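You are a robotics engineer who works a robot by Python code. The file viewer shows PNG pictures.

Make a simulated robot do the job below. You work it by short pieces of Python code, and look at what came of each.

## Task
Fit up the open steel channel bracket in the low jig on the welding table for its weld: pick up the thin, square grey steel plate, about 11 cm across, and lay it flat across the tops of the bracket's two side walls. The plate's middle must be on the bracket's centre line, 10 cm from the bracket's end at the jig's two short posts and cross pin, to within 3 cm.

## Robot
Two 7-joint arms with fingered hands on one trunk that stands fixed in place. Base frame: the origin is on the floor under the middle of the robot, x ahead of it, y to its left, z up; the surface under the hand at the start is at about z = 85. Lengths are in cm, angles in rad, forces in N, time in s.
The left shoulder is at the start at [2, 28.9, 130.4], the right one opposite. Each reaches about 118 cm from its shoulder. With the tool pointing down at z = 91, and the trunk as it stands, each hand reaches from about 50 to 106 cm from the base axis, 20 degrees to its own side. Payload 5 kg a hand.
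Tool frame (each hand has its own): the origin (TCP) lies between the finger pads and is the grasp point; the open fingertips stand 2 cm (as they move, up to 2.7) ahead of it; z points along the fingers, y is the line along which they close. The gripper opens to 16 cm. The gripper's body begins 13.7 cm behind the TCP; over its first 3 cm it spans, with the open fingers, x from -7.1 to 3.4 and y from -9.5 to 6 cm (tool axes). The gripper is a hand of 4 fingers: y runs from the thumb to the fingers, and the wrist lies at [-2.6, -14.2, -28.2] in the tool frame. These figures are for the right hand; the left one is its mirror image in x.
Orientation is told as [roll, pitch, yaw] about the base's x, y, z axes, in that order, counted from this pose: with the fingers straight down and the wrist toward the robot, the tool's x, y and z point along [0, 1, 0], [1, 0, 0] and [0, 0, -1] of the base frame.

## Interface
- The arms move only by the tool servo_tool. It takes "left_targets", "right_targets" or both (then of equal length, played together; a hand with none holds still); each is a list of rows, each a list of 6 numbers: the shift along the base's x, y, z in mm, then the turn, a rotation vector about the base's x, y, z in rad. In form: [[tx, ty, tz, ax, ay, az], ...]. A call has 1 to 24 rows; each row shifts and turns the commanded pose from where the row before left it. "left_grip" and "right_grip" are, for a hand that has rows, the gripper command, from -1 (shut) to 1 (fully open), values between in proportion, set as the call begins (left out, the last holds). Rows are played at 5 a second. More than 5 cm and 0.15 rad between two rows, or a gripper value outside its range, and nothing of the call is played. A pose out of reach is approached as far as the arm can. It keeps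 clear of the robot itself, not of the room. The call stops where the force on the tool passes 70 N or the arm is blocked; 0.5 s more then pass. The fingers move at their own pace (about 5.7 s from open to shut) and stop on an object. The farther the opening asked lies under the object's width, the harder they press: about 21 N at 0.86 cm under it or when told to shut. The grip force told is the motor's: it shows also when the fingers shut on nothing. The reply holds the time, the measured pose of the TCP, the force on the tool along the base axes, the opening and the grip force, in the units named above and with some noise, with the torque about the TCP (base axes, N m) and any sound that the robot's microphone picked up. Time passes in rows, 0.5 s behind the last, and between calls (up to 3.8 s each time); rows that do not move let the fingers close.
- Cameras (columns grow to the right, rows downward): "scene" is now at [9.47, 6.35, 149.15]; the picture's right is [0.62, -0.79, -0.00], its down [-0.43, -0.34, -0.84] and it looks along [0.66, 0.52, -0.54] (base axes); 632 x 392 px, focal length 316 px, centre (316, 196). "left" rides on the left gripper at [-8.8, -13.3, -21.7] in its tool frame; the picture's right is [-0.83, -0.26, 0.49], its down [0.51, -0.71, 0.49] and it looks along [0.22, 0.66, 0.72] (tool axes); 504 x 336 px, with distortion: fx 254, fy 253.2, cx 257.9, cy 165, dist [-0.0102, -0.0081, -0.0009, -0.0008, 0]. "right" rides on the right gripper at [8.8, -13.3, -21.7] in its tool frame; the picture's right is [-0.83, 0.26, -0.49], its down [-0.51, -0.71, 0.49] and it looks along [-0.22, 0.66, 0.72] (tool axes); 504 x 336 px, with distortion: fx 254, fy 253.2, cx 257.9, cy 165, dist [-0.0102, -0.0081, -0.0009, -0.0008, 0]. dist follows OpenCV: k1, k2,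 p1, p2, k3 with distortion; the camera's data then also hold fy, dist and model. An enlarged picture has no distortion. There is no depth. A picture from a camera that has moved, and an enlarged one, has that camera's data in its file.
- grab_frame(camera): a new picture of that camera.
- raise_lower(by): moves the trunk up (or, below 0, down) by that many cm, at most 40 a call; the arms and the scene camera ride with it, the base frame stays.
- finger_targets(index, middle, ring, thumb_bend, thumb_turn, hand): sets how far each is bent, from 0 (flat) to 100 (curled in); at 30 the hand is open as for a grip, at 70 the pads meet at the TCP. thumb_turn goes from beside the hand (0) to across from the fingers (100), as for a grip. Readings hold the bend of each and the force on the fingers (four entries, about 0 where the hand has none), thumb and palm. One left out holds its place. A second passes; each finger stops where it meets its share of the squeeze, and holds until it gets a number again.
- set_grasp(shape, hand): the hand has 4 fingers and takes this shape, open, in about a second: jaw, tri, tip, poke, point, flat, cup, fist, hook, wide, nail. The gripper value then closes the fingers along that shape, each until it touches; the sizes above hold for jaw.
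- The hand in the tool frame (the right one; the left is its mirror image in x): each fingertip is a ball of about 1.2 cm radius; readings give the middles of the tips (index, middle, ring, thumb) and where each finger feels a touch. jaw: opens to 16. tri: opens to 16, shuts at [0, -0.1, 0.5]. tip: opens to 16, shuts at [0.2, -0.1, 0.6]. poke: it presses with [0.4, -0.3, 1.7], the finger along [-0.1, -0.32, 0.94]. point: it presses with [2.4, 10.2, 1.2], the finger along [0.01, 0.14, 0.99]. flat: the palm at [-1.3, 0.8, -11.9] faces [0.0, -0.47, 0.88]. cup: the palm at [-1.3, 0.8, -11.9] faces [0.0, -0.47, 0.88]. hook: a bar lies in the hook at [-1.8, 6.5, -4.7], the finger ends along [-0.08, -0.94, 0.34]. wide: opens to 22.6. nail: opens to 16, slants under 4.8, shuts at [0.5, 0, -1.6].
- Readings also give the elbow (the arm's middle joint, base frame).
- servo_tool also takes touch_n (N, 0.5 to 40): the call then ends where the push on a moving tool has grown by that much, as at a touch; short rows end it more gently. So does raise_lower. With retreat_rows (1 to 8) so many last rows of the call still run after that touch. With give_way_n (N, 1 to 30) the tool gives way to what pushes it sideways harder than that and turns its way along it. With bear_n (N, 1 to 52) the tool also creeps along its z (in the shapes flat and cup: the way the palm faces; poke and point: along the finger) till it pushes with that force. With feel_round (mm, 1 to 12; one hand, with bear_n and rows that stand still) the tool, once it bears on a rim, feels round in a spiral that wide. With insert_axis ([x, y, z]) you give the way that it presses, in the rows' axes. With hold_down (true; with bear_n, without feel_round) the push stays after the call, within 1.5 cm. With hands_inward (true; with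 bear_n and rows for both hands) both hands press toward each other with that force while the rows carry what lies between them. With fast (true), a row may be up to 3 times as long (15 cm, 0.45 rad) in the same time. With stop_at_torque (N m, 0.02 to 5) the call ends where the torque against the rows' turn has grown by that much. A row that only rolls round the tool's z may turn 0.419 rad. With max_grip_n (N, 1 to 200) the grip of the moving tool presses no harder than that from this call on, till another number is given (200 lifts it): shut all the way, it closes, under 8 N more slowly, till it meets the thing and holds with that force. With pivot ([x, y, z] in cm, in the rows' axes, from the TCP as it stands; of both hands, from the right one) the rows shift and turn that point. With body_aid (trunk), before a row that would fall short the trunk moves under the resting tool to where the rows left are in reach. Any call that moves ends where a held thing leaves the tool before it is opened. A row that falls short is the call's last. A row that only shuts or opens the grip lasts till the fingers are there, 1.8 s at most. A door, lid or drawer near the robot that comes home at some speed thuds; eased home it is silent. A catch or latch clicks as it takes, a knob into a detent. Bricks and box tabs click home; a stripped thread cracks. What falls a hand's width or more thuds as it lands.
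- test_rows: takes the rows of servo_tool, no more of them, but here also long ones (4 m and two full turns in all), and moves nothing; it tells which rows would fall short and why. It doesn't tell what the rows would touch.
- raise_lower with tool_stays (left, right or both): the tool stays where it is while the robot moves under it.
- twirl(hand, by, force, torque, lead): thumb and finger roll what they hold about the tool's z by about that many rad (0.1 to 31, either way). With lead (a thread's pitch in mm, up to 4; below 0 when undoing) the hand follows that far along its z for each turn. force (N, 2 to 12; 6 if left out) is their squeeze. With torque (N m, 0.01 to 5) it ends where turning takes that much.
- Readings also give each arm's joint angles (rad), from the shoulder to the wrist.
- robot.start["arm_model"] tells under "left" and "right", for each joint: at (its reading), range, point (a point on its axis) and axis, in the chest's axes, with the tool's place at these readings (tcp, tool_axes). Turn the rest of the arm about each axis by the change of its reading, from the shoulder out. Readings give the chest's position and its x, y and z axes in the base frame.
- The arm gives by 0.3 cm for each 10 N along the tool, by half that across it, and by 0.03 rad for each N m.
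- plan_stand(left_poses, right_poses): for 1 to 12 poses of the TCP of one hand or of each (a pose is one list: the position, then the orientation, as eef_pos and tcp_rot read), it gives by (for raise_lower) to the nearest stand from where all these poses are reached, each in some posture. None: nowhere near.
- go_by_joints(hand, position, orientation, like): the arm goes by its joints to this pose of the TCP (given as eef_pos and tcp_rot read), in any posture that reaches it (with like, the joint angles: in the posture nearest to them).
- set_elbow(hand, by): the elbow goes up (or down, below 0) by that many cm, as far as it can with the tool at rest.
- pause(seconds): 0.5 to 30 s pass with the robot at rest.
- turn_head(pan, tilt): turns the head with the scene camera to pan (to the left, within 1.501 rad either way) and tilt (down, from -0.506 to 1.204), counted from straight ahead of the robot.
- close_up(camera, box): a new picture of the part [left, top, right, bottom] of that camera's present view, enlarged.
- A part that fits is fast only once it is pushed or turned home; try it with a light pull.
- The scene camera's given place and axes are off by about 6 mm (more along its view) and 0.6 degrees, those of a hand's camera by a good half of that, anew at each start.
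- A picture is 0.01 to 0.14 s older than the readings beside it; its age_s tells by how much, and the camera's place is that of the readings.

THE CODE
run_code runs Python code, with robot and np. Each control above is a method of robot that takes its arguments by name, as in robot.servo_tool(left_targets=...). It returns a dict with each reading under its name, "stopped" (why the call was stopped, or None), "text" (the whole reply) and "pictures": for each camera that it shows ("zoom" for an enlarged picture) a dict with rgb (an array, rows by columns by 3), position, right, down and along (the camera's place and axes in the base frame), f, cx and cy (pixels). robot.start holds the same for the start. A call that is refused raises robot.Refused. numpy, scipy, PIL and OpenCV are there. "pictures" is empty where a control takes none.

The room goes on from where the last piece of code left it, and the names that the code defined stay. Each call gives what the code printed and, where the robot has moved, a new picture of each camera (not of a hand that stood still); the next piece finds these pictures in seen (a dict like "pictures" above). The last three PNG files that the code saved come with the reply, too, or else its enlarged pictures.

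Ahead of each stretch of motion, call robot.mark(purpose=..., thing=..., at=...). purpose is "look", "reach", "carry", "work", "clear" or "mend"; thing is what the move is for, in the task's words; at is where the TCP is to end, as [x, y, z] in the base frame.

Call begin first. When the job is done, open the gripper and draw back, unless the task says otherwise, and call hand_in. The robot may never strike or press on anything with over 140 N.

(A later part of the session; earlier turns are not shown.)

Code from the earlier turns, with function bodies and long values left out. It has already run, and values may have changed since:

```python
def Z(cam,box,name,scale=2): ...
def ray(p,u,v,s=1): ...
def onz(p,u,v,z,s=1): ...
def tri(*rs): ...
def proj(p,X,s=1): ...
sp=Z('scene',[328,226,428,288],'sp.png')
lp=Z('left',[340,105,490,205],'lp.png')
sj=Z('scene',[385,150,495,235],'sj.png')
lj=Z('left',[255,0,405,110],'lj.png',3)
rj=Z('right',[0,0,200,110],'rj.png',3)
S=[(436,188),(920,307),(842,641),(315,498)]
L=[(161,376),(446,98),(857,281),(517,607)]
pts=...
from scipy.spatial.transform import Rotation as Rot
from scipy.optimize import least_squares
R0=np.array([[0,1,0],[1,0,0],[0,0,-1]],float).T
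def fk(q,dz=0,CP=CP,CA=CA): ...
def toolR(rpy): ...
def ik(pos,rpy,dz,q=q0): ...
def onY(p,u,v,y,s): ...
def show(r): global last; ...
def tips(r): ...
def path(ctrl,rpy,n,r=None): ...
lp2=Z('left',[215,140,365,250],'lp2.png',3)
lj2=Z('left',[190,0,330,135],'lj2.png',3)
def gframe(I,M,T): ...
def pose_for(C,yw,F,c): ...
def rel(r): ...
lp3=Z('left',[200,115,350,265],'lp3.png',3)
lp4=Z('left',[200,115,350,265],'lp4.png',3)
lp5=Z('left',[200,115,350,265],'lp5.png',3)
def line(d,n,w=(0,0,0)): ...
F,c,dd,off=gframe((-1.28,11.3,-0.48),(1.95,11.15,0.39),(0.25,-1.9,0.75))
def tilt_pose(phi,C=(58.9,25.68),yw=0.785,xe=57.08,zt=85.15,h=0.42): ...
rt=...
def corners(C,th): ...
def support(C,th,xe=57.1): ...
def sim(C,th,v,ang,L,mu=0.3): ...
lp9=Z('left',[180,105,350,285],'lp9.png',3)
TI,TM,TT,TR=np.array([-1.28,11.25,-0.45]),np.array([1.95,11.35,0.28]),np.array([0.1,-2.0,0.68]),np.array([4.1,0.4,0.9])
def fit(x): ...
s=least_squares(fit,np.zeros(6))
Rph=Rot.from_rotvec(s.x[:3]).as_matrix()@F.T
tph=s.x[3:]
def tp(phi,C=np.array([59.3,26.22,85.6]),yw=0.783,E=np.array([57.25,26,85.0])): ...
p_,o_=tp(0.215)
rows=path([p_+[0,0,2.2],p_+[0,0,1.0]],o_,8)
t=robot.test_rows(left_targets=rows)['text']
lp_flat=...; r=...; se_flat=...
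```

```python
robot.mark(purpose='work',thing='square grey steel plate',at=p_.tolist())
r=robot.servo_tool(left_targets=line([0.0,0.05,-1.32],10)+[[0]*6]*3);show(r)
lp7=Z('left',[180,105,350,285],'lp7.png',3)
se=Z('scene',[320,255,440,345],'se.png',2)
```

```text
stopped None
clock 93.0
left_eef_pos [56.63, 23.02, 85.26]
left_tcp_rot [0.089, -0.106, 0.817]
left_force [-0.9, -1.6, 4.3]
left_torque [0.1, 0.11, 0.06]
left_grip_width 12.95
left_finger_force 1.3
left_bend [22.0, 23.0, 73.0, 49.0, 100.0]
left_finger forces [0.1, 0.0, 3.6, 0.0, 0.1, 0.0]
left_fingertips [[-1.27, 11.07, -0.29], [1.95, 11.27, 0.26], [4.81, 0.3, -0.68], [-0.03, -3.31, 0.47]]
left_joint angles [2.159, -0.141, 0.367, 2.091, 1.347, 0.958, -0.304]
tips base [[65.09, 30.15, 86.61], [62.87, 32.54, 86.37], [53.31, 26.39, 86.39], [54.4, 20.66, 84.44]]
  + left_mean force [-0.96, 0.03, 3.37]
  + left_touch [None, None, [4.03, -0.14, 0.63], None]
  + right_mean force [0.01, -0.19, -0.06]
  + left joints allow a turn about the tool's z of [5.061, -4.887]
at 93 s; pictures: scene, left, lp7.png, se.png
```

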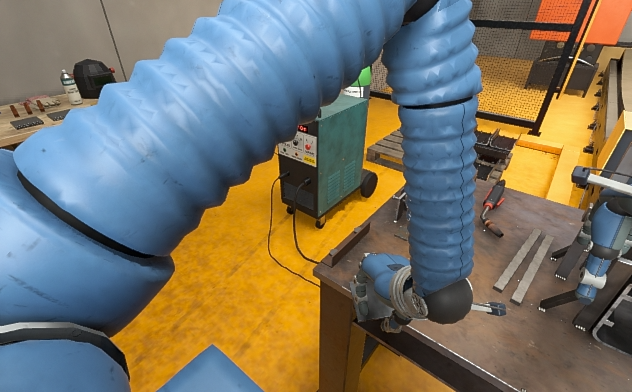

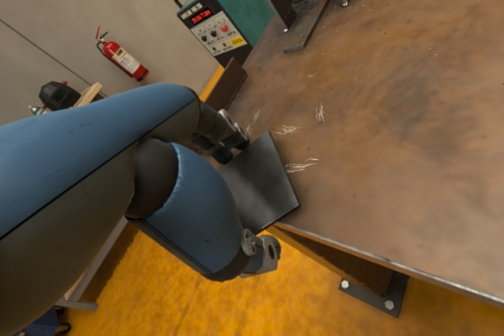

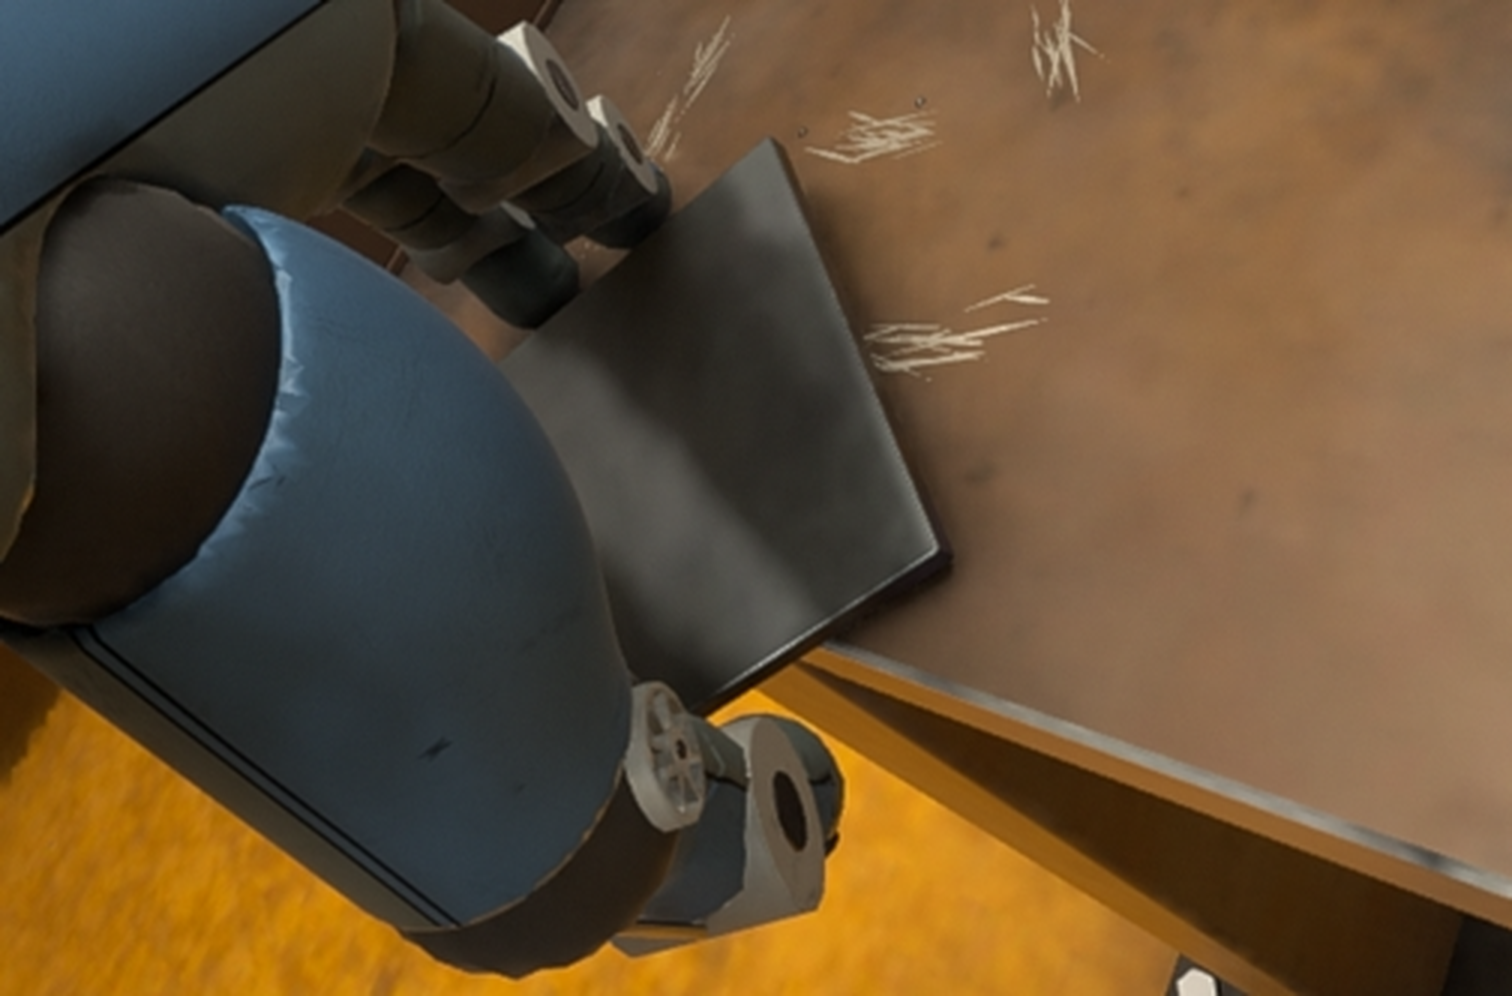

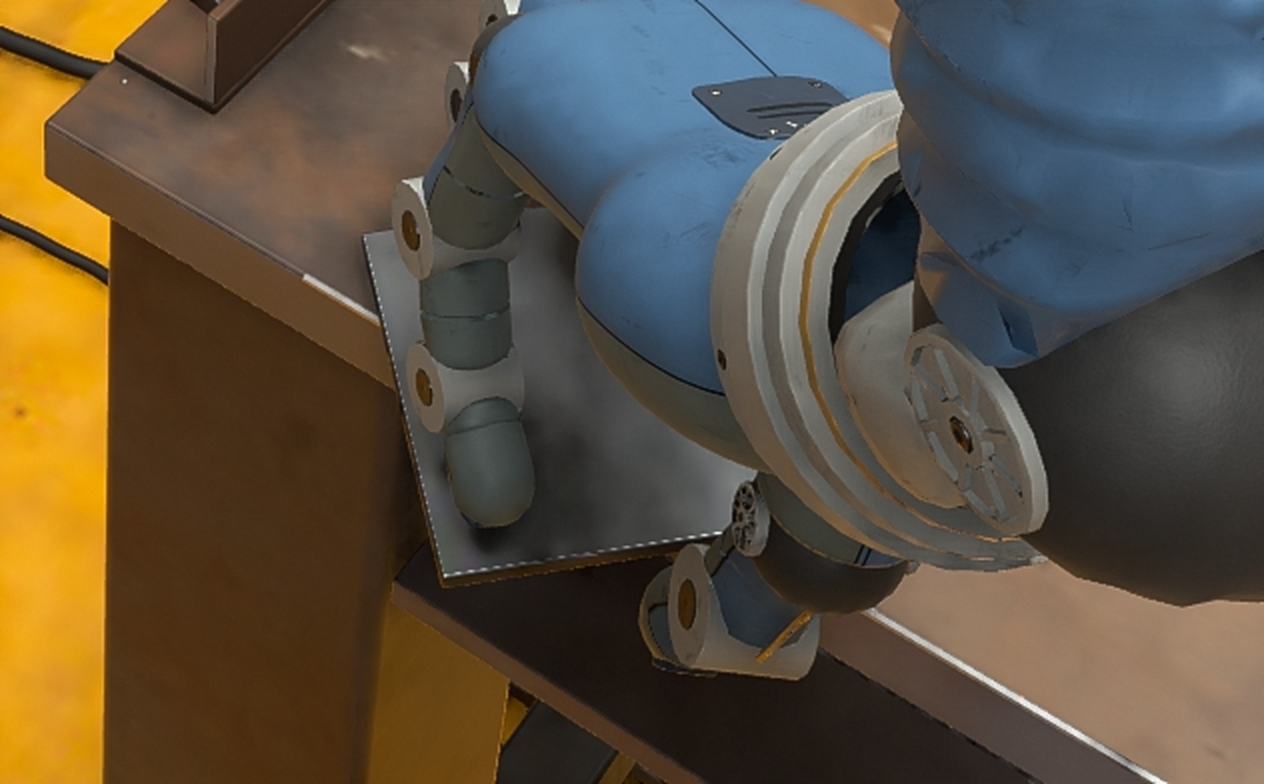

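```python
for ztop in (85.6,85.9):
    c1=onz(lp_flat,834,195,ztop,3);c2=onz(lp_flat,982,578,ztop,3);e=onz(lp_flat,870,668,ztop-0.6,3)
    s3=onz(se_flat,443,555,ztop,2);s0=onz(se_flat,361,236,ztop,2);es=onz(se_flat,840,592,ztop-0.6,2)
    s=least_squares(lambda x:np.r_[proj(lp7,rt(c1,e,x[0]),3)-[771,135],proj(lp7,rt(c2,e,x[0]),3)-[940,548]],[0.1]);print(s.x,s.fun.round(1))
    s2=least_squares(lambda x:np.r_[proj(se,rt(s3,es,x[0]),2)-[441,577],proj(se,rt(s0,es,x[0]),2)-[361,233]],[0.1]);print(s2.x,s2.fun.round(1))
    C=(c1+c2)/2+5.65*np.array([-.707,.707,0])
    for phi in (s.x[0],s2.x[0]):
        print(((rt(tips(r),e,-phi)-C)@Rot.from_euler('z',0.785).as_matrix()).round(2).tolist())
```

```text
[0.15136717] [-1.2  0.4  3.5  6. ]
[0.14461086] [-1.3 -0.4 -2.  -0.3]
[[7.1, -1.45, -0.2], [7.22, 1.82, -0.1], [-3.82, 4.15, 1.37], [-7.31, -0.46, -0.73]]
[[7.1, -1.45, -0.14], [7.22, 1.82, -0.06], [-3.83, 4.16, 1.34], [-7.31, -0.46, -0.74]]
[0.14927631] [-1.1  0.4  3.1  5.8]
[0.14448715] [-1.3 -0.3 -2.  -0.3]
[[7.36, -1.33, -0.48], [7.47, 1.94, -0.39], [-3.57, 4.27, 1.05], [-7.05, -0.34, -1.04]]
[[7.36, -1.33, -0.45], [7.47, 1.94, -0.36], [-3.57, 4.28, 1.04], [-7.05, -0.34, -1.05]]
at 93 s; pictures: none, as the robot has not moved
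```

```python
r=robot.servo_tool(left_targets=line([-0.03,-0.03,-0.16],4,[0,-0.023,0])+[[0]*6]*2);show(r)
lp7=Z('left',[180,105,350,285],'lp7.png',3)
robot.mark(purpose='reach',thing='square grey steel plate',at=r['left_eef_pos'])
r=robot.finger_targets(index=23,middle=24,thumb_bend=73,hand='left');show(r)
r=robot.pause(seconds=1.0);show(r)
lp8=Z('left',[180,105,350,285],'lp8.png',3)
se8=Z('scene',[320,255,440,345],'se8.png',2)
```

```text
stopped None
clock 95.0
left_eef_pos [56.55, 22.96, 85.1]
left_tcp_rot [0.072, -0.123, 0.82]
left_force [-0.7, 1.4, 3.5]
left_torque [0.12, 0.09, 0.04]
left_grip_width 13.35
left_finger_force 2.4
left_bend [20.0, 23.0, 72.0, 49.0, 100.0]
left_finger forces [0.1, 0.0, 3.9, 0.0, 0.1, 0.0]
left_fingertips [[-1.33, 11.49, -0.49], [1.95, 11.27, 0.26], [4.55, 0.47, -0.56], [-0.03, -3.31, 0.47]]
left_joint angles [2.152, -0.152, 0.365, 2.101, 1.323, 0.97, -0.257]
tips base [[65.29, 30.33, 86.9], [62.75, 32.49, 86.36], [53.51, 26.29, 86.04], [54.35, 20.6, 84.23]]
  + left_mean force [-1.28, -0.16, 4.22]
  + left_touch [None, None, [3.87, 0.11, 0.77], None]
  + right_mean force [-0.12, 0.17, 0.09]
  + left joints allow a turn about the tool's z of [5.061, -4.887]
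stopped None
clock 96.5
left_eef_pos [56.5, 22.74, 85.2]
left_tcp_rot [0.072, -0.123, 0.819]
left_force [-4.2, -3.1, 2.7]
left_torque [0.02, 0.08, 0.15]
left_grip_width 12.13
left_finger_force 11.3
left_bend [22.0, 24.0, 72.0, 66.0, 100.0]
left_finger forces [5.7, 3.0, 2.1, 0.1, 12.4, 0.0]
left_fingertips [[-1.35, 11.25, -0.39], [2.01, 11.0, 0.4], [4.7, 0.35, -0.47], [0.21, -2.33, 0.5]]
left_joint angles [2.152, -0.154, 0.367, 2.101, 1.323, 0.972, -0.253]
tips base [[65.1, 29.93, 86.87], [62.49, 32.13, 86.3], [53.27, 26.1, 86.04], [54.78, 21.26, 84.43]]
  + left_mean force [-1.84, -1.5, 3.85]
  + left_touch [[-1.53, 9.81, -1.5], [2.0, 10.0, 0.27], [3.89, -0.18, 0.66], [0.22, -1.18, 0.39]]
  + right_mean force [-0.19, -0.01, -0.12]
stopped None
clock 97.5
left_eef_pos [56.39, 22.83, 85.12]
left_tcp_rot [0.071, -0.12, 0.816]
left_force [-3.5, -1.9, 4.0]
left_torque [0.05, 0.1, -0.09]
left_grip_width 12.16
left_finger_force 12.4
left_bend [21.0, 23.0, 73.0, 66.0, 100.0]
left_finger forces [4.8, 4.2, 3.4, 0.1, 12.5, 0.0]
left_fingertips [[-1.2, 11.27, -0.48], [1.94, 11.11, 0.31], [4.6, 0.28, -0.55], [0.09, -2.2, 0.52]]
left_joint angles [2.154, -0.152, 0.367, 2.103, 1.319, 0.969, -0.257]
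tips base [[64.92, 30.1, 86.86], [62.54, 32.22, 86.28], [53.19, 26.07, 86.02], [54.84, 21.37, 84.35]]
  + left_mean force [-3.84, -1.97, 4.09]
  + left_touch [[-1.43, 9.89, -1.37], [2.16, 10.02, 0.18], [3.83, -0.23, 0.71], [0.11, -1.14, 0.44]]
  + right_mean force [0.03, -0.18, 0.01]
at 98 s; pictures: scene, left, lp7.png, lp8.png, se8.png
```

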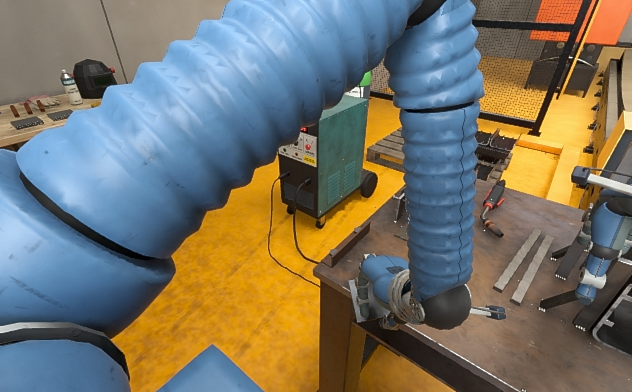

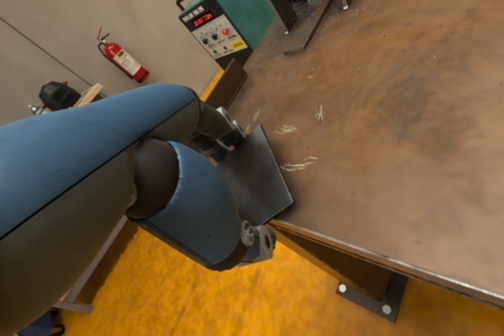

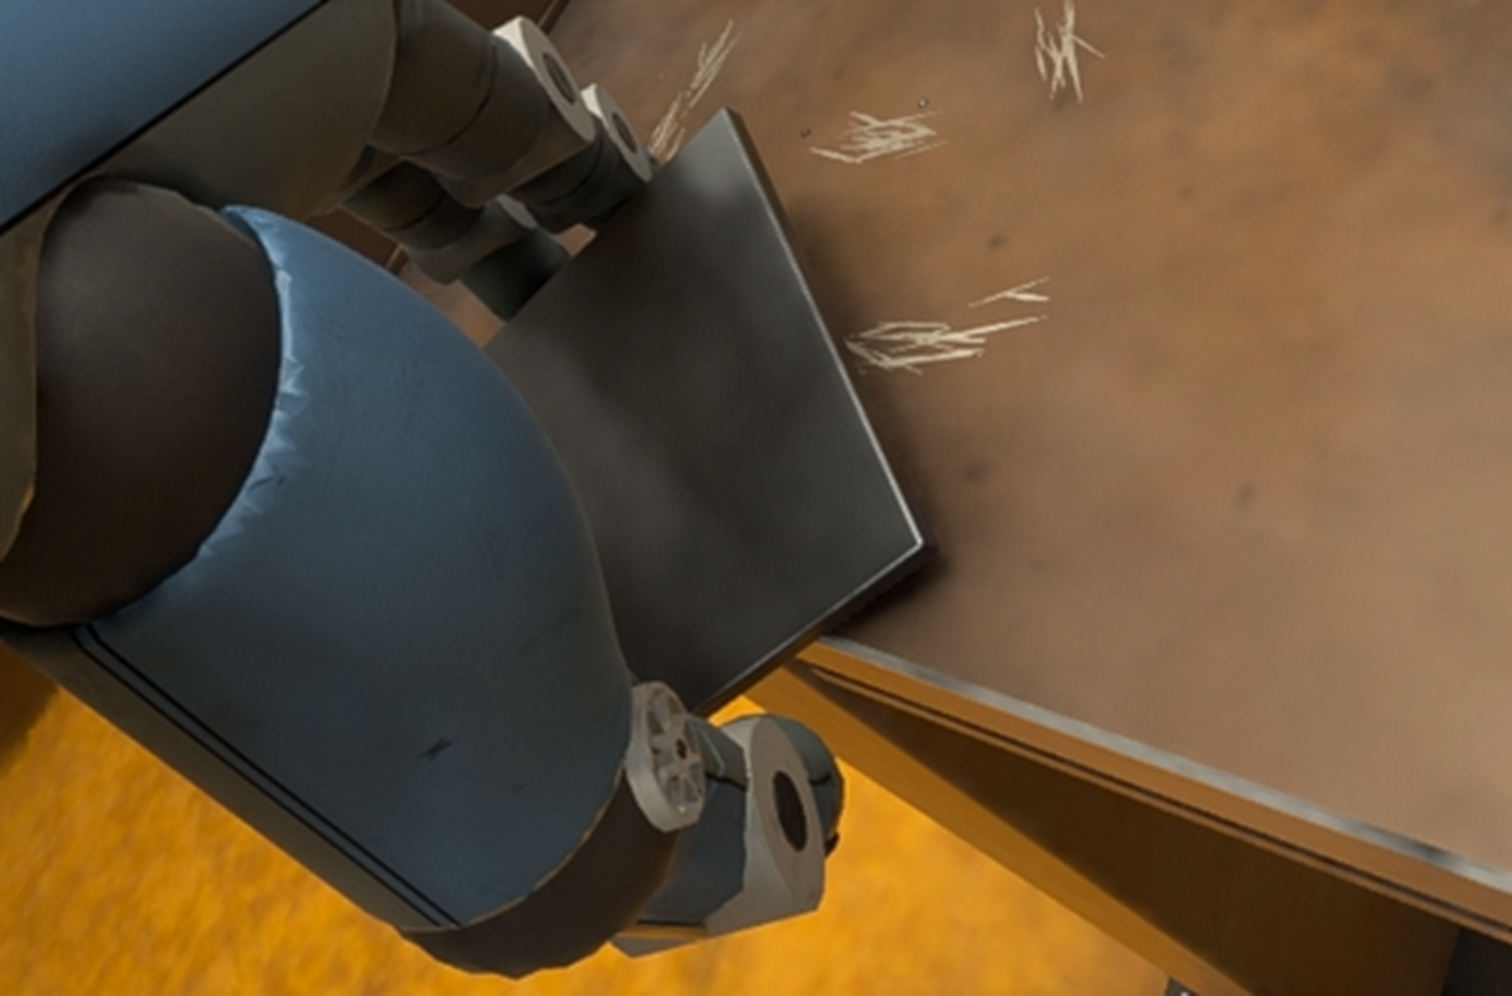

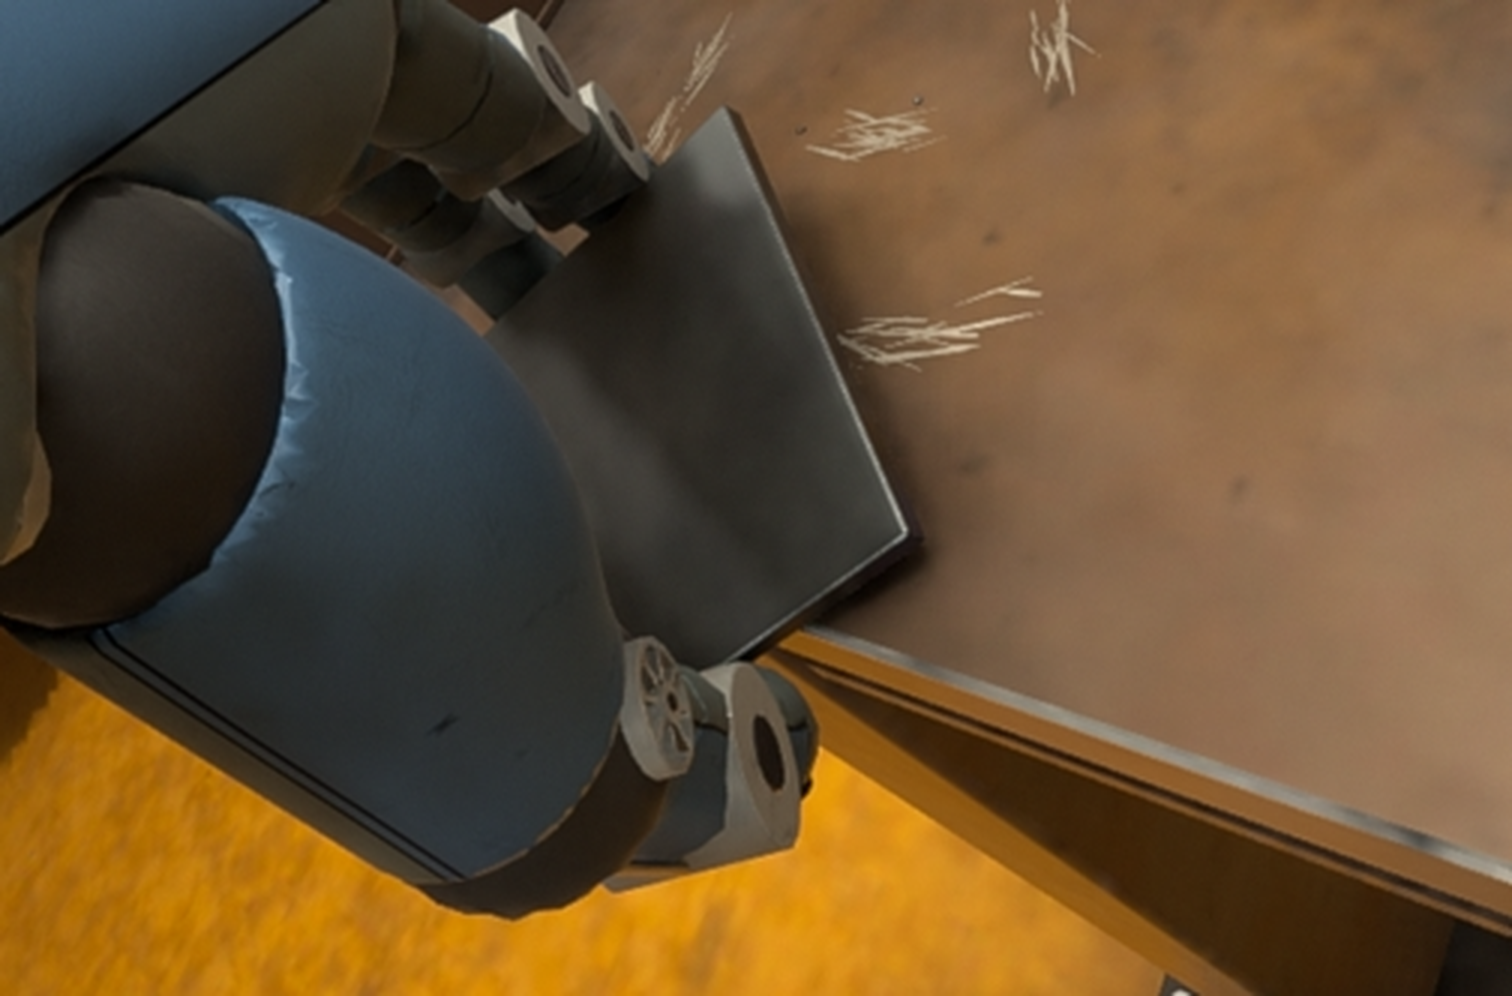

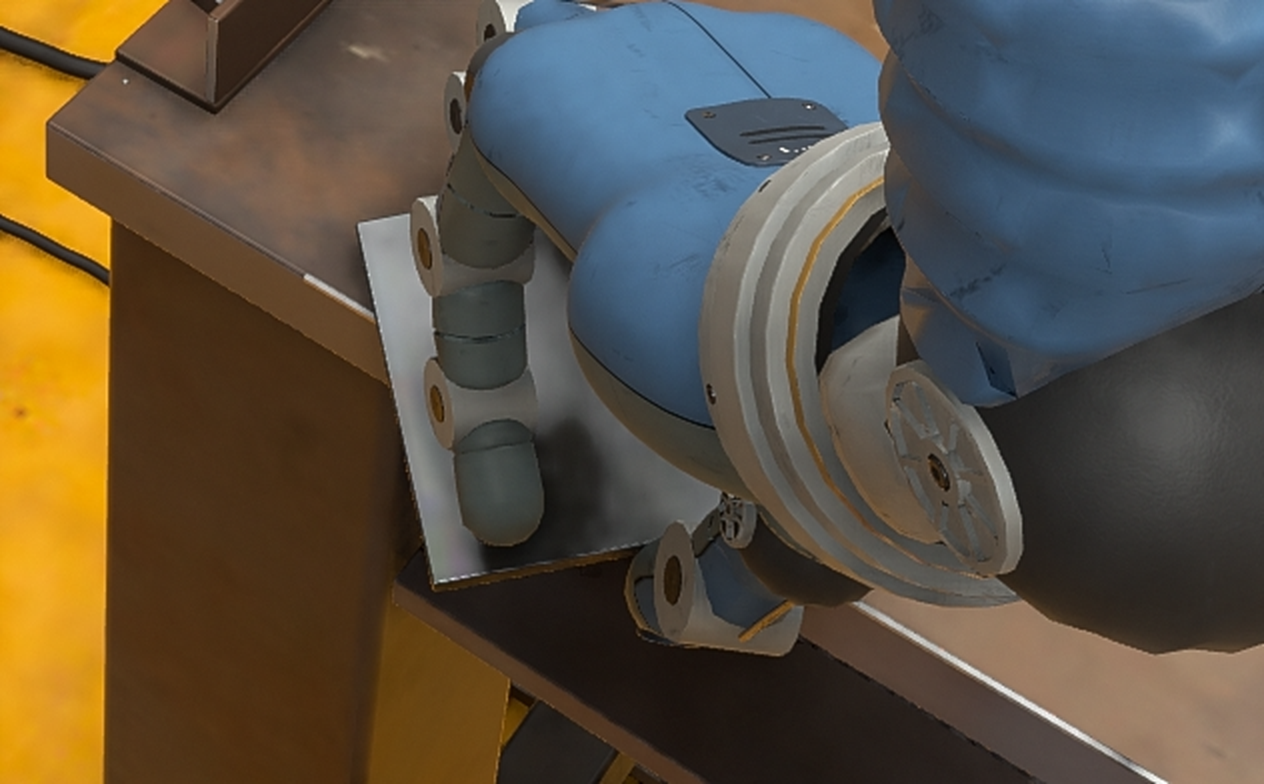

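```python
r=robot.finger_targets(middle=28,thumb_bend=80,hand='left');show(r)
r=robot.pause(seconds=1.0);show(r)
lp8=Z('left',[180,105,350,285],'lp8.png',3)
```

```text
stopped None
clock 99.0
left_eef_pos [56.61, 22.81, 85.29]
left_tcp_rot [0.068, -0.12, 0.817]
left_force [-1.4, -1.2, 6.2]
left_torque [-0.06, -0.04, 0.04]
left_grip_width 12.16
left_finger_force 19.2
left_bend [21.0, 24.0, 73.0, 68.0, 100.0]
left_finger forces [10.6, 9.4, 0.0, 0.1, 18.1, 0.1]
left_fingertips [[-1.2, 11.2, -0.47], [1.97, 10.9, 0.38], [4.66, 0.22, -0.64], [0.13, -2.35, 0.62]]
left_joint angles [2.155, -0.148, 0.365, 2.103, 1.316, 0.967, -0.253]
tips base [[65.08, 30.04, 87.02], [62.58, 32.08, 86.35], [53.32, 26.04, 86.26], [54.94, 21.28, 84.4]]
  + left_mean force [-3.33, -1.52, 5.85]
  + left_touch [[-1.27, 9.8, -1.05], [1.78, 10.3, 0.62], None, [0.19, -1.21, 0.49]]
  + right_mean force [0.04, -0.04, -0.04]
stopped None
clock 100.0
left_eef_pos [56.46, 23.12, 85.36]
left_tcp_rot [0.069, -0.12, 0.821]
left_force [-1.9, 0.0, 7.2]
left_torque [0.02, 0.07, 0.08]
left_grip_width 12.14
left_finger_force 19.0
left_bend [21.0, 24.0, 72.0, 68.0, 100.0]
left_finger forces [8.7, 8.4, 4.7, 0.1, 16.2, 0.0]
left_fingertips [[-1.31, 11.2, -0.5], [1.97, 10.9, 0.38], [4.84, 0.72, -0.47], [0.07, -2.25, 0.68]]
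left_joint angles [2.155, -0.148, 0.367, 2.103, 1.319, 0.969, -0.255]
tips base [[64.99, 30.31, 87.11], [62.4, 32.42, 86.42], [53.37, 26.84, 86.24], [54.91, 21.62, 84.42]]
  + left_mean force [-1.55, -0.9, 6.48]
  + left_touch [[-1.41, 9.71, -1.2], [1.99, 10.01, 0.25], [4.02, 0.26, 0.86], [0.1, -1.22, 0.47]]
  + right_mean force [0.06, 0.01, 0.01]
at 100 s; pictures: scene, lp8.png
```

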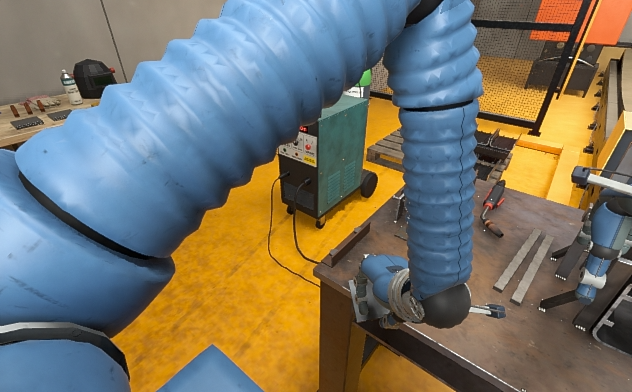

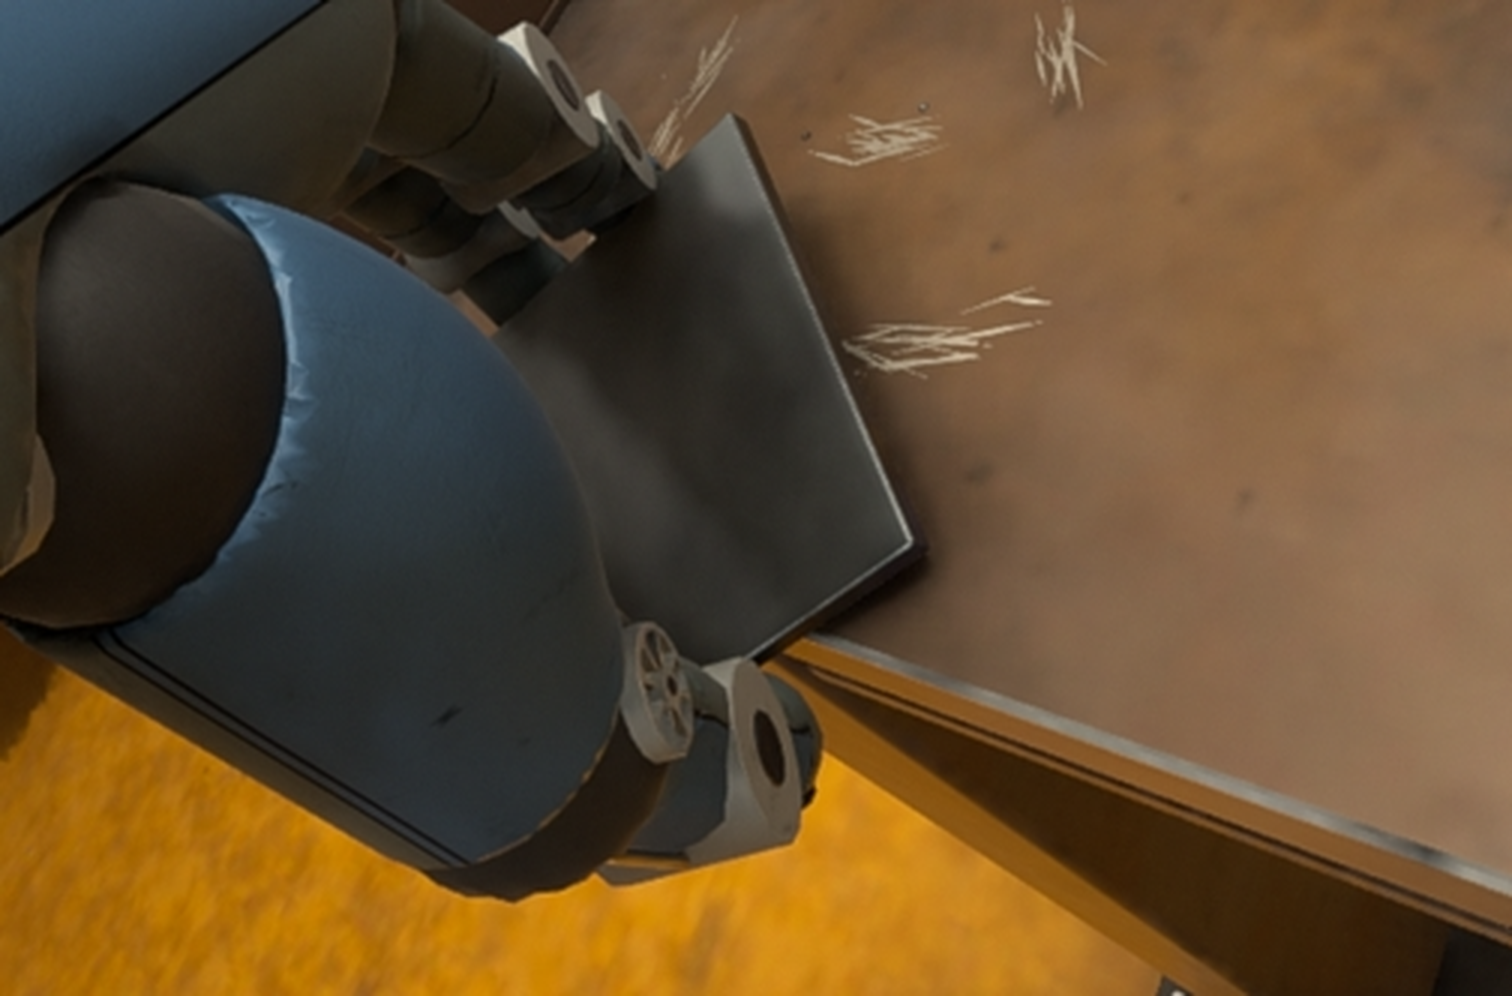

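```python
robot.mark(purpose='carry',thing='square grey steel plate',at=[101.0,28.8,93.6])
r=robot.servo_tool(left_targets=line([0.0,0,1.1],8)+[[0]*6]*3);show(r)
lp9=Z('left',[180,105,350,285],'lp9.png',3)
se9=Z('scene',[320,255,440,345],'se9.png',2)
```

```text
stopped None
clock 102.8
left_eef_pos [56.55, 22.96, 86.18]
left_tcp_rot [0.066, -0.119, 0.82]
left_force [0.6, -0.6, -6.2]
left_torque [-0.22, 0.18, 0.05]
left_grip_width 12.04
left_finger_force 15.0
left_bend [22.0, 24.0, 72.0, 68.0, 100.0]
left_finger forces [5.1, 9.4, 0.2, 0.0, 15.5, 0.0]
left_fingertips [[-1.25, 11.29, -0.44], [2.02, 11.03, 0.37], [4.76, 0.5, -0.52], [0.32, -2.21, 0.56]]
left_joint angles [2.178, -0.143, 0.37, 2.117, 1.325, 0.967, -0.262]
tips base [[65.1, 30.25, 87.87], [62.55, 32.38, 87.26], [53.37, 26.47, 87.07], [54.84, 21.65, 85.38]]
  + left_mean force [0.08, -0.06, -5.74]
  + left_touch [[-1.24, 9.88, -1.05], [2.13, 9.99, 0.33], None, [0.32, -1.21, 0.47]]
  + right_mean force [-0.17, 0.07, -0.15]
  + left joints allow a turn about the tool's z of [5.061, -4.887]
at 103 s; pictures: scene, left, lp9.png, se9.png
```

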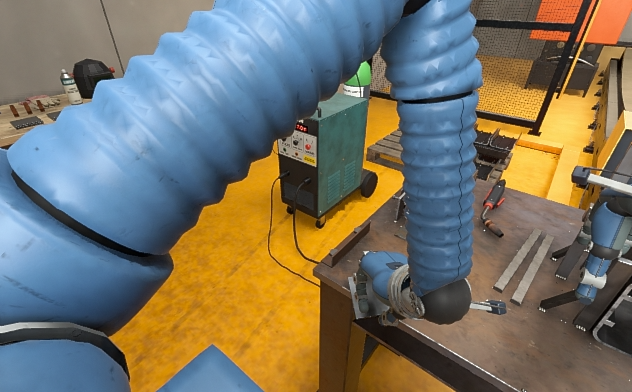

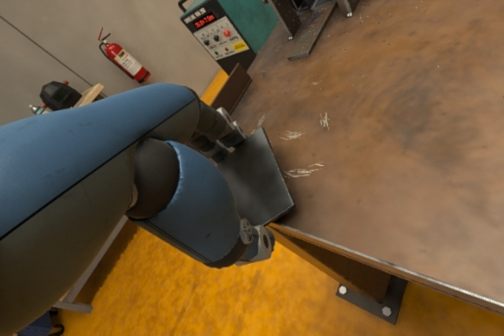

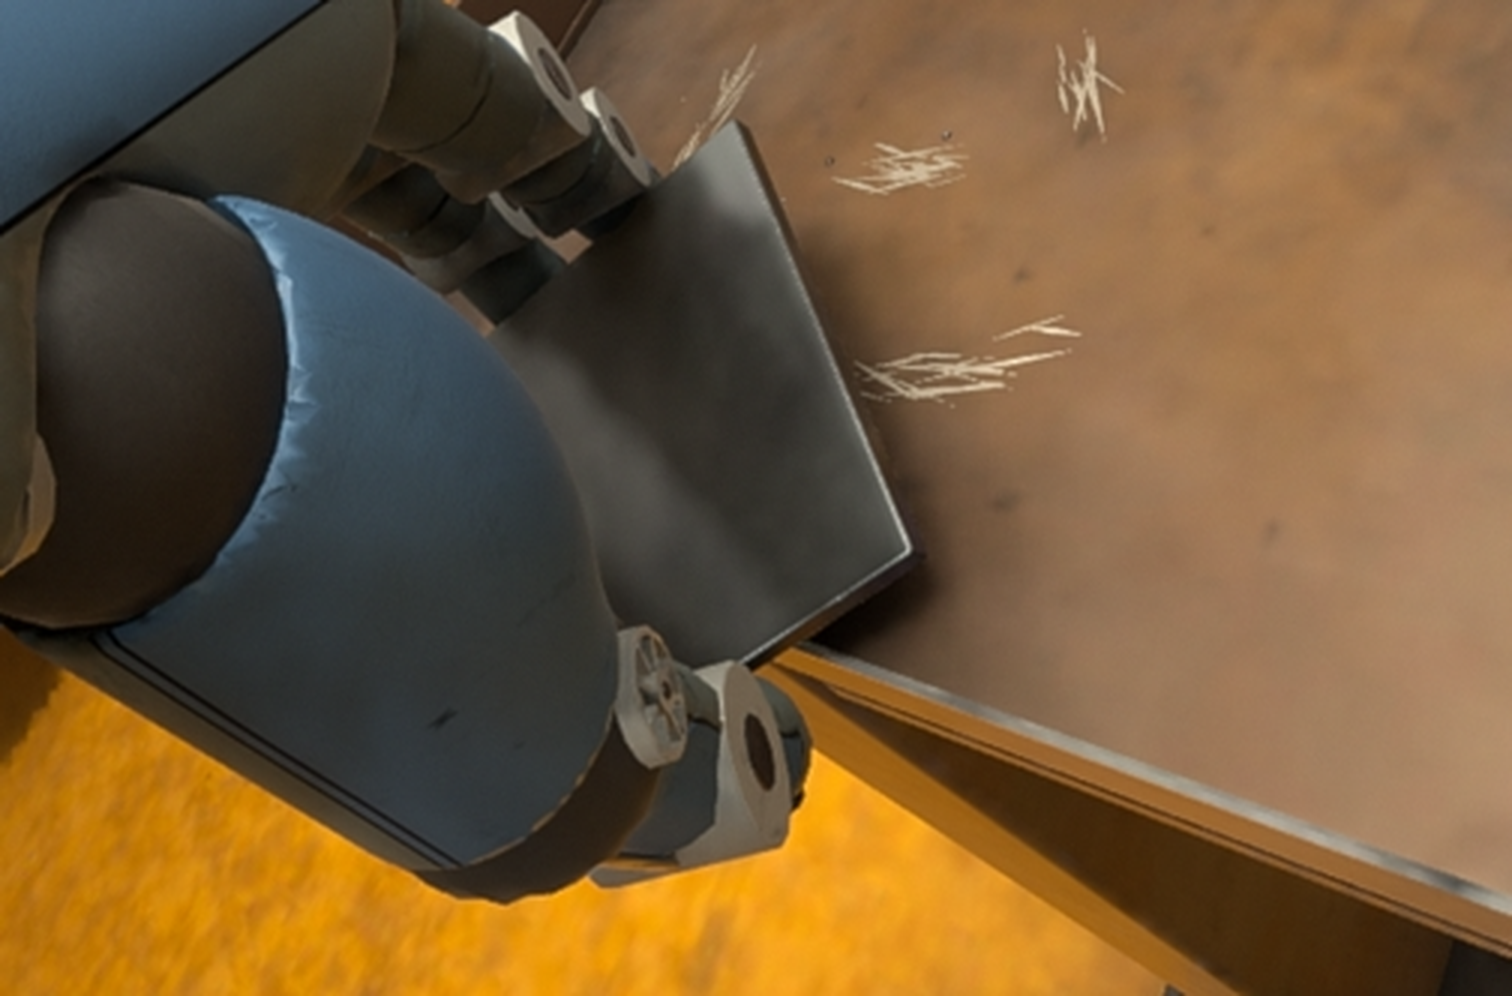

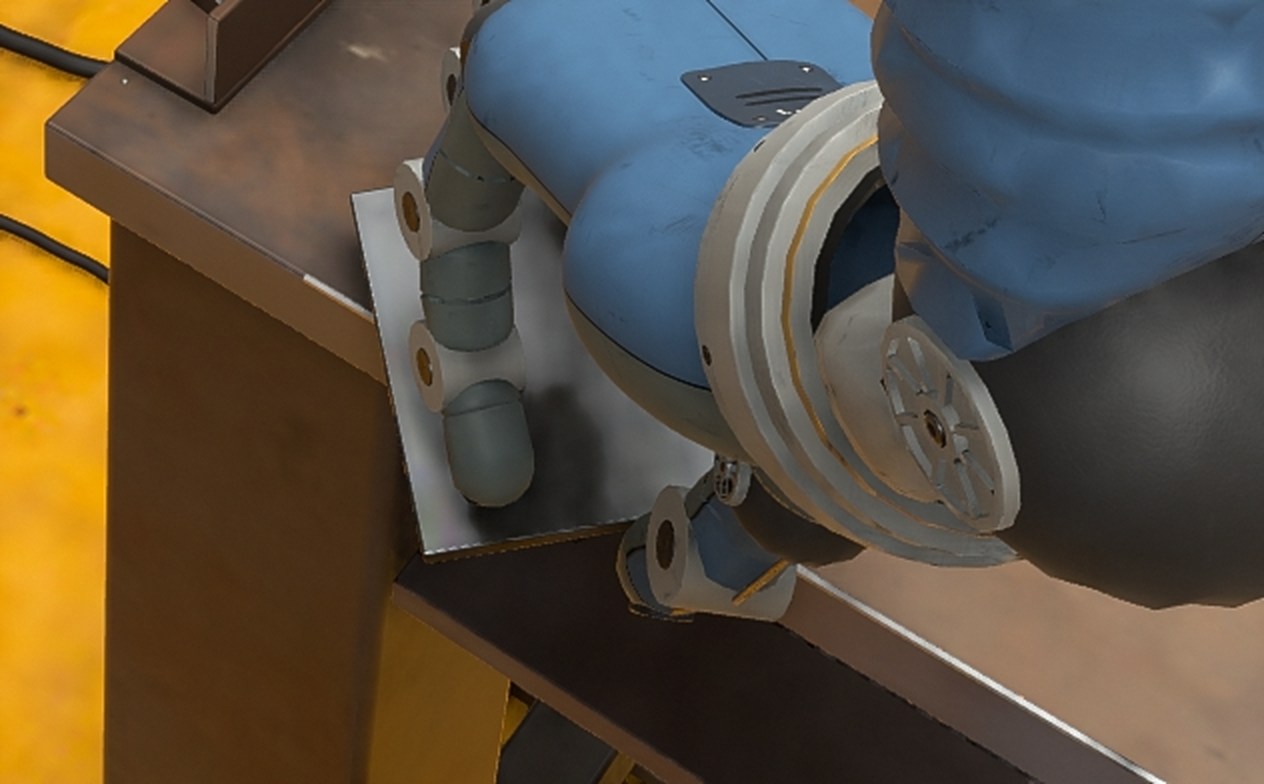

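```python
# bundle adjustment of the camera mount errors from the pictures so far
def cproj(p,e,X,s):
    A=np.stack([p['right'],p['down'],p['along']]);x=Rot.from_rotvec(e[:3]).apply(A@(np.array(X)-p['position'])-e[3:])
    return (np.array([p['cx']+p['f']*x[0]/x[2],p['cy']+p['f']*x[1]/x[2]])+0.5)*s-0.5,x[2]/p['f']/s
def cray(p,e,u,v,s):
    A=np.stack([p['right'],p['down'],p['along']]);d=Rot.from_rotvec(e[:3]).inv().apply([((u+.5)/s-.5-p['cx'])/p['f'],((v+.5)/s-.5-p['cy'])/p['f'],1])
    d=A.T@d;return p['position']+A.T@e[3:],d/np.linalg.norm(d)
obs={k:list(v) for k,v in pts.items() if k not in ('chalk','Lwall near top','side ch near top','Rpost top far-right','Lpost top far-right')}
for i in range(4): obs['P%d'%i]=[(sp,*S[i],2),(lp,*L[i],2)]
obs['P1']+=[(lp2,729,101,3),(lp3,768,114,3)];obs['P2']+=[(lp2,1035,708,3),(lp3,1008,588,3)]
obs['spatter by plate']+=[(lp2,1163,601,3),(lp3,1115,485,3),(lp4,1116,529,3),(lp5,1115,538,3),(lp_flat,945,135,3),(lp9,946,135,3)]
obs['Rpost bead']+=[(lj2,1066,586,3)];obs['Lpost bead']+=[(lj2,633,801,3)];obs['Rpost top near-right']+=[(lj2,921,232,3)]
obs['Rwall near outer top']+=[(lj2,1024,120,3)];obs['Rwall near inner top']+=[(lj2,1000,132,3)]
obs['Lwall near inner top']=[(lj2,564,359,3),(rj,146,124,3),(sj,403,435,2)]
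def cid(p): return 0 if p['position'][2]>145 else (2 if p is rj else 1)
names=list(obs);X0=np.array([tri(*[ray(*a) for a in obs[k]])[0] for k in names])
def res(x):
    E=x[:18].reshape(3,6);X=dict(zip(names,x[18:].reshape(-1,3)));o=[]
    for k in names:
        for p,u,v,s in obs[k]:
            uv,m=cproj(p,E[cid(p)],X[k],s);o+=list((uv-[u,v])*m/0.06)
    for i,(a,b) in enumerate([(0.008,0.5),(0.005,0.3),(0.005,0.3)]): o+=list(E[i,:3]/a)+list(E[i,3:]/b)
    o+=[(X['P%d'%i][2]-85.68)/0.07 for i in range(4)]
    zw=X['Rwall near outer top'][2];o+=[(X[k][2]-zw)/0.05 for k in names if 'wall' in k]
    return o
s=least_squares(res,np.r_[np.zeros(18),X0.ravel()],loss='soft_l1');EE=s.x[:18].reshape(3,6);XX=dict(zip(names,s.x[18:].reshape(-1,3)))
print(EE.round(3),np.sqrt(np.mean(s.fun**2)))
for k in names: print(k,XX[k].round(2))
PP=np.array([XX['P%d'%i] for i in range(4)]);dims=[np.linalg.norm(PP[i]-PP[i-1]) for i in range(4)];print(dims)
hu,hv=(dims[0]+dims[2])/4,(dims[1]+dims[3])/4
K=np.array([[hu,hv,0],[hu,-hv,0],[-hu,-hv,0],[-hu,hv,0]])
def inhand(r,ob,x0,extra=True):
    Rt=toolR(r['left_tcp_rot']);pt=np.array(r['left_eef_pos'])
    def f(x):
        R=Rot.from_rotvec(x[:3]).as_matrix();W=pt+(K@R.T+x[3:])@Rt.T;o=[]
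        for p,ci,i,u,v,s in ob:
            uv,m=cproj(p,EE[ci],W[i],s);o+=list((uv-[u,v])*m)
        return o
    s=least_squares(f,x0);print('res',s.fun.round(2));return s.x
x0=np.r_[Rot.from_matrix(Rph.T).as_rotvec(),-Rph.T@tph]
xh=inhand(r,[(lp9,1,1,735,118,3),(lp9,1,2,912,549,3),(se9,0,0,350,193,2),(se9,0,3,424,554,2)],x0)
Fh=Rot.from_rotvec(xh[:3]).as_matrix();ch=xh[3:]
print(ch,((np.array(r['left_fingertips'])-ch)@Fh).round(2))
for x in (105,105.5,106,106.5):
    p_,o_=pose_for([x,29,93.7],0,Fh,ch)
    w=Rot.from_matrix(toolR(o_)@toolR(r['left_tcp_rot']).T).as_rotvec()
    print(x,p_.round(2),o_.round(3),robot.test_rows(left_targets=[[*((p_-r['left_eef_pos'])*10),*w]])['text'][:100].split('\n')[0])
```

```text
[[ 0.001  0.003  0.009 -0.023  0.411 -0.019]
 [ 0.002  0.003 -0.005 -0.032 -0.001 -0.143]
 [ 0.002  0.002  0.002 -0.226 -0.027  0.289]] 0.6166475375026641
Rwall near outer top [96.04 23.43 92.95]
Rwall near inner top [96.03 23.92 92.94]
Rwall far outer top [128.74  23.51  92.95]
Lwall far top [128.56  34.65  92.96]
rib L [110.2   34.16  92.45]
rib R [110.45  24.12  92.32]
Rpost top near-right [91.57 25.38 94.46]
Rpost bead [91.33 25.7  85.41]
Lpost bead [90.13 36.95 85.41]
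spatter [103.8   12.8   85.22]
side ch far top [130.98  39.87  92.45]
strip corner top L [83.6  33.81 85.79]
spatter by plate [69.16 24.35 84.98]
P0 [74.74 40.26 85.67]
P1 [78.24 29.41 85.66]
P2 [67.77 26.15 85.66]
P3 [64.37 36.95 85.68]
Lwall near inner top [96.03 34.31 92.95]
[np.float64(10.880547490077777), np.float64(11.39635804614631), np.float64(10.96197740200517), np.float64(11.324142807415587)]
res [-0.03  0.04  0.01 -0.03  0.04 -0.   -0.02 -0.  ]
[ 0.97007085  4.57605901 -0.07285875] [[ 6.79 -1.9  -0.67]
 [ 6.35  1.45 -0.72]
 [-4.14  3.39  1.59]
 [-6.79 -0.84 -0.21]]
105 [100.47  27.84  93.78] [0.221 0.08  0.051] left hand would fall short: row 1 (row 1: the arm is stretched; short by 0.8 cm and 0.017 rad; no cl
105.5 [100.97  27.84  93.78] [0.221 0.08  0.051] left hand would fall short: row 1 (row 1: the arm is stretched; short by 1.2 cm and 0.017 rad; no cl
106 [101.47  27.84  93.78] [0.221 0.08  0.051] left hand would fall short: row 1 (row 1: the arm is stretched; short by 1.7 cm and 0.035 rad; no cl
106.5 [101.97  27.84  93.78] [0.221 0.08  0.051] left hand would fall short: row 1 (row 1: the arm is stretched; short by 2.2 cm and 0.035 rad; no cl
at 103 s; pictures: scene
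```

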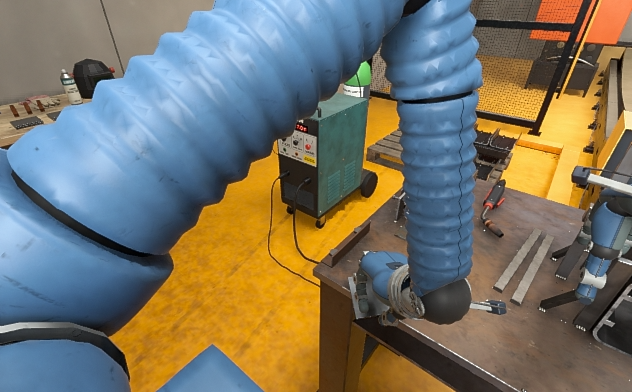

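```python
def T3(*ob):
    x,e=tri(*[cray(p,EE[cid(p)],u,v,s) for p,u,v,s in ob]);return x.round(2),np.round(e,2)
print('lug far top right',T3((rj,391,316,3),(sj,566,503,2),(lj,1030,404,3)))
print('lug far top left',T3((rj,375,302,3),(sj,553,500,2),(lj,1013,410,3),(lj2,788,243,3)))
print('lug near top right',T3((rj,272,362,3),(sj,537,540,2),(lj,1092,450,3)))
print('lug far end right',T3((rj,483,325,3),(sj,581,505,2)))
print('post far top left',T3((rj,547,324,3),(sj,640,491,2),(lj,1071,300,3),(lj2,878,120,3)))
print('rib L',T3((sj,557,291,2),(lj2,594,37,3)))
o1,d1=cray(lp9,EE[1],763,743,3);o2,d2=cray(se9,EE[0],667,545,2);tt=tips(r)[3]
for wdt in (3.0,3.3):
    def f(x):
        a,b=o1+d1*x[0],o2+d2*x[1];m=(a+b)/2
        return [np.linalg.norm(a-b)-wdt,(a-b)@(m-tt)/3,0.3*(np.linalg.norm(m-tt)-3.2)]
    s=least_squares(f,[np.linalg.norm(tt-o1)-4,np.linalg.norm(tt-o2)-3]);a,b=o1+d1*s.x[0],o2+d2*s.x[1]
    loc=lambda X:((toolR(r['left_tcp_rot']).T@(X-r['left_eef_pos'])-ch)@Fh).round(2)
    print(s.fun.round(2),'IP ends in plate frame',loc(a),loc(b))
for pit in (0,0.015,0.03):
  out=[]
  for x in np.arange(104.2,106.3,0.2):
    R=Rot.from_euler('y',-pit).as_matrix()@Fh.T;p_=np.array([x,29.1,93.55+5.4*pit])-R@ch
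    w=Rot.from_matrix(R@toolR(r['left_tcp_rot']).T).as_rotvec()
    t=robot.test_rows(left_targets=[[*((p_-r['left_eef_pos'])*10),*w]])['text']
    out.append((round(float(x),1),t[t.find('short by')+9:][:16] if 'short by' in t else 'ok'))
  print(pit,out)
```

```text
lug far top right (array([94.16, 27.88, 93.91]), array([0.02, 0.02, 0.01]))
lug far top left (array([94.22, 28.27, 93.92]), array([0.03, 0.1 , 0.07, 0.03]))
lug near top right (array([91.49, 27.87, 93.96]), array([0.08, 0.11, 0.05]))
lug far end right (array([96.49, 27.97, 92.6 ]), array([0.07, 0.07]))
post far top left (array([95.61, 25.93, 94.53]), array([0.05, 0.12, 0.08, 0.01]))
rib L (array([110.22,  34.17,  92.41]), array([0., 0.]))
[-0.01 -0.    0.02] IP ends in plate frame [-8.05 -3.06  2.33] [-7.57 -0.25  3.25]
[-0.06 -0.    0.13] IP ends in plate frame [-8.18 -3.26  2.64] [-7.71 -0.2   3.61]
0 [(104.2, 'ok'), (104.4, 'ok'), (104.6, '0.3 cm and 0.0 r'), (104.8, '0.6 cm and 0.0 r'), (105.0, '0.8 cm and 0.017'), (105.2, '0.9 cm and 0.017'), (105.4, '1.1 cm and 0.017'), (105.6, '1.2 cm and 0.017'), (105.8, '1.5 cm and 0.017'), (106.0, '1.7 cm and 0.035'), (106.2, '1.9 cm and 0.035')]
0.015 [(104.2, 'ok'), (104.4, 'ok'), (104.6, 'ok'), (104.8, 'ok'), (105.0, 'ok'), (105.2, '0.5 cm and 0.0 r'), (105.4, '0.7 cm and 0.017'), (105.6, '0.9 cm and 0.017'), (105.8, '1.1 cm and 0.017'), (106.0, '1.2 cm and 0.017'), (106.2, '1.5 cm and 0.017')]
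0.03 [(104.2, 'ok'), (104.4, 'ok'), (104.6, 'ok'), (104.8, 'ok'), (105.0, 'ok'), (105.2, 'ok'), (105.4, 'ok'), (105.6, '0.5 cm and 0.0 r'), (105.8, '0.7 cm and 0.017'), (106.0, '0.9 cm and 0.017'), (106.2, '1.1 cm and 0.017')]
at 103 s; pictures: scene
```

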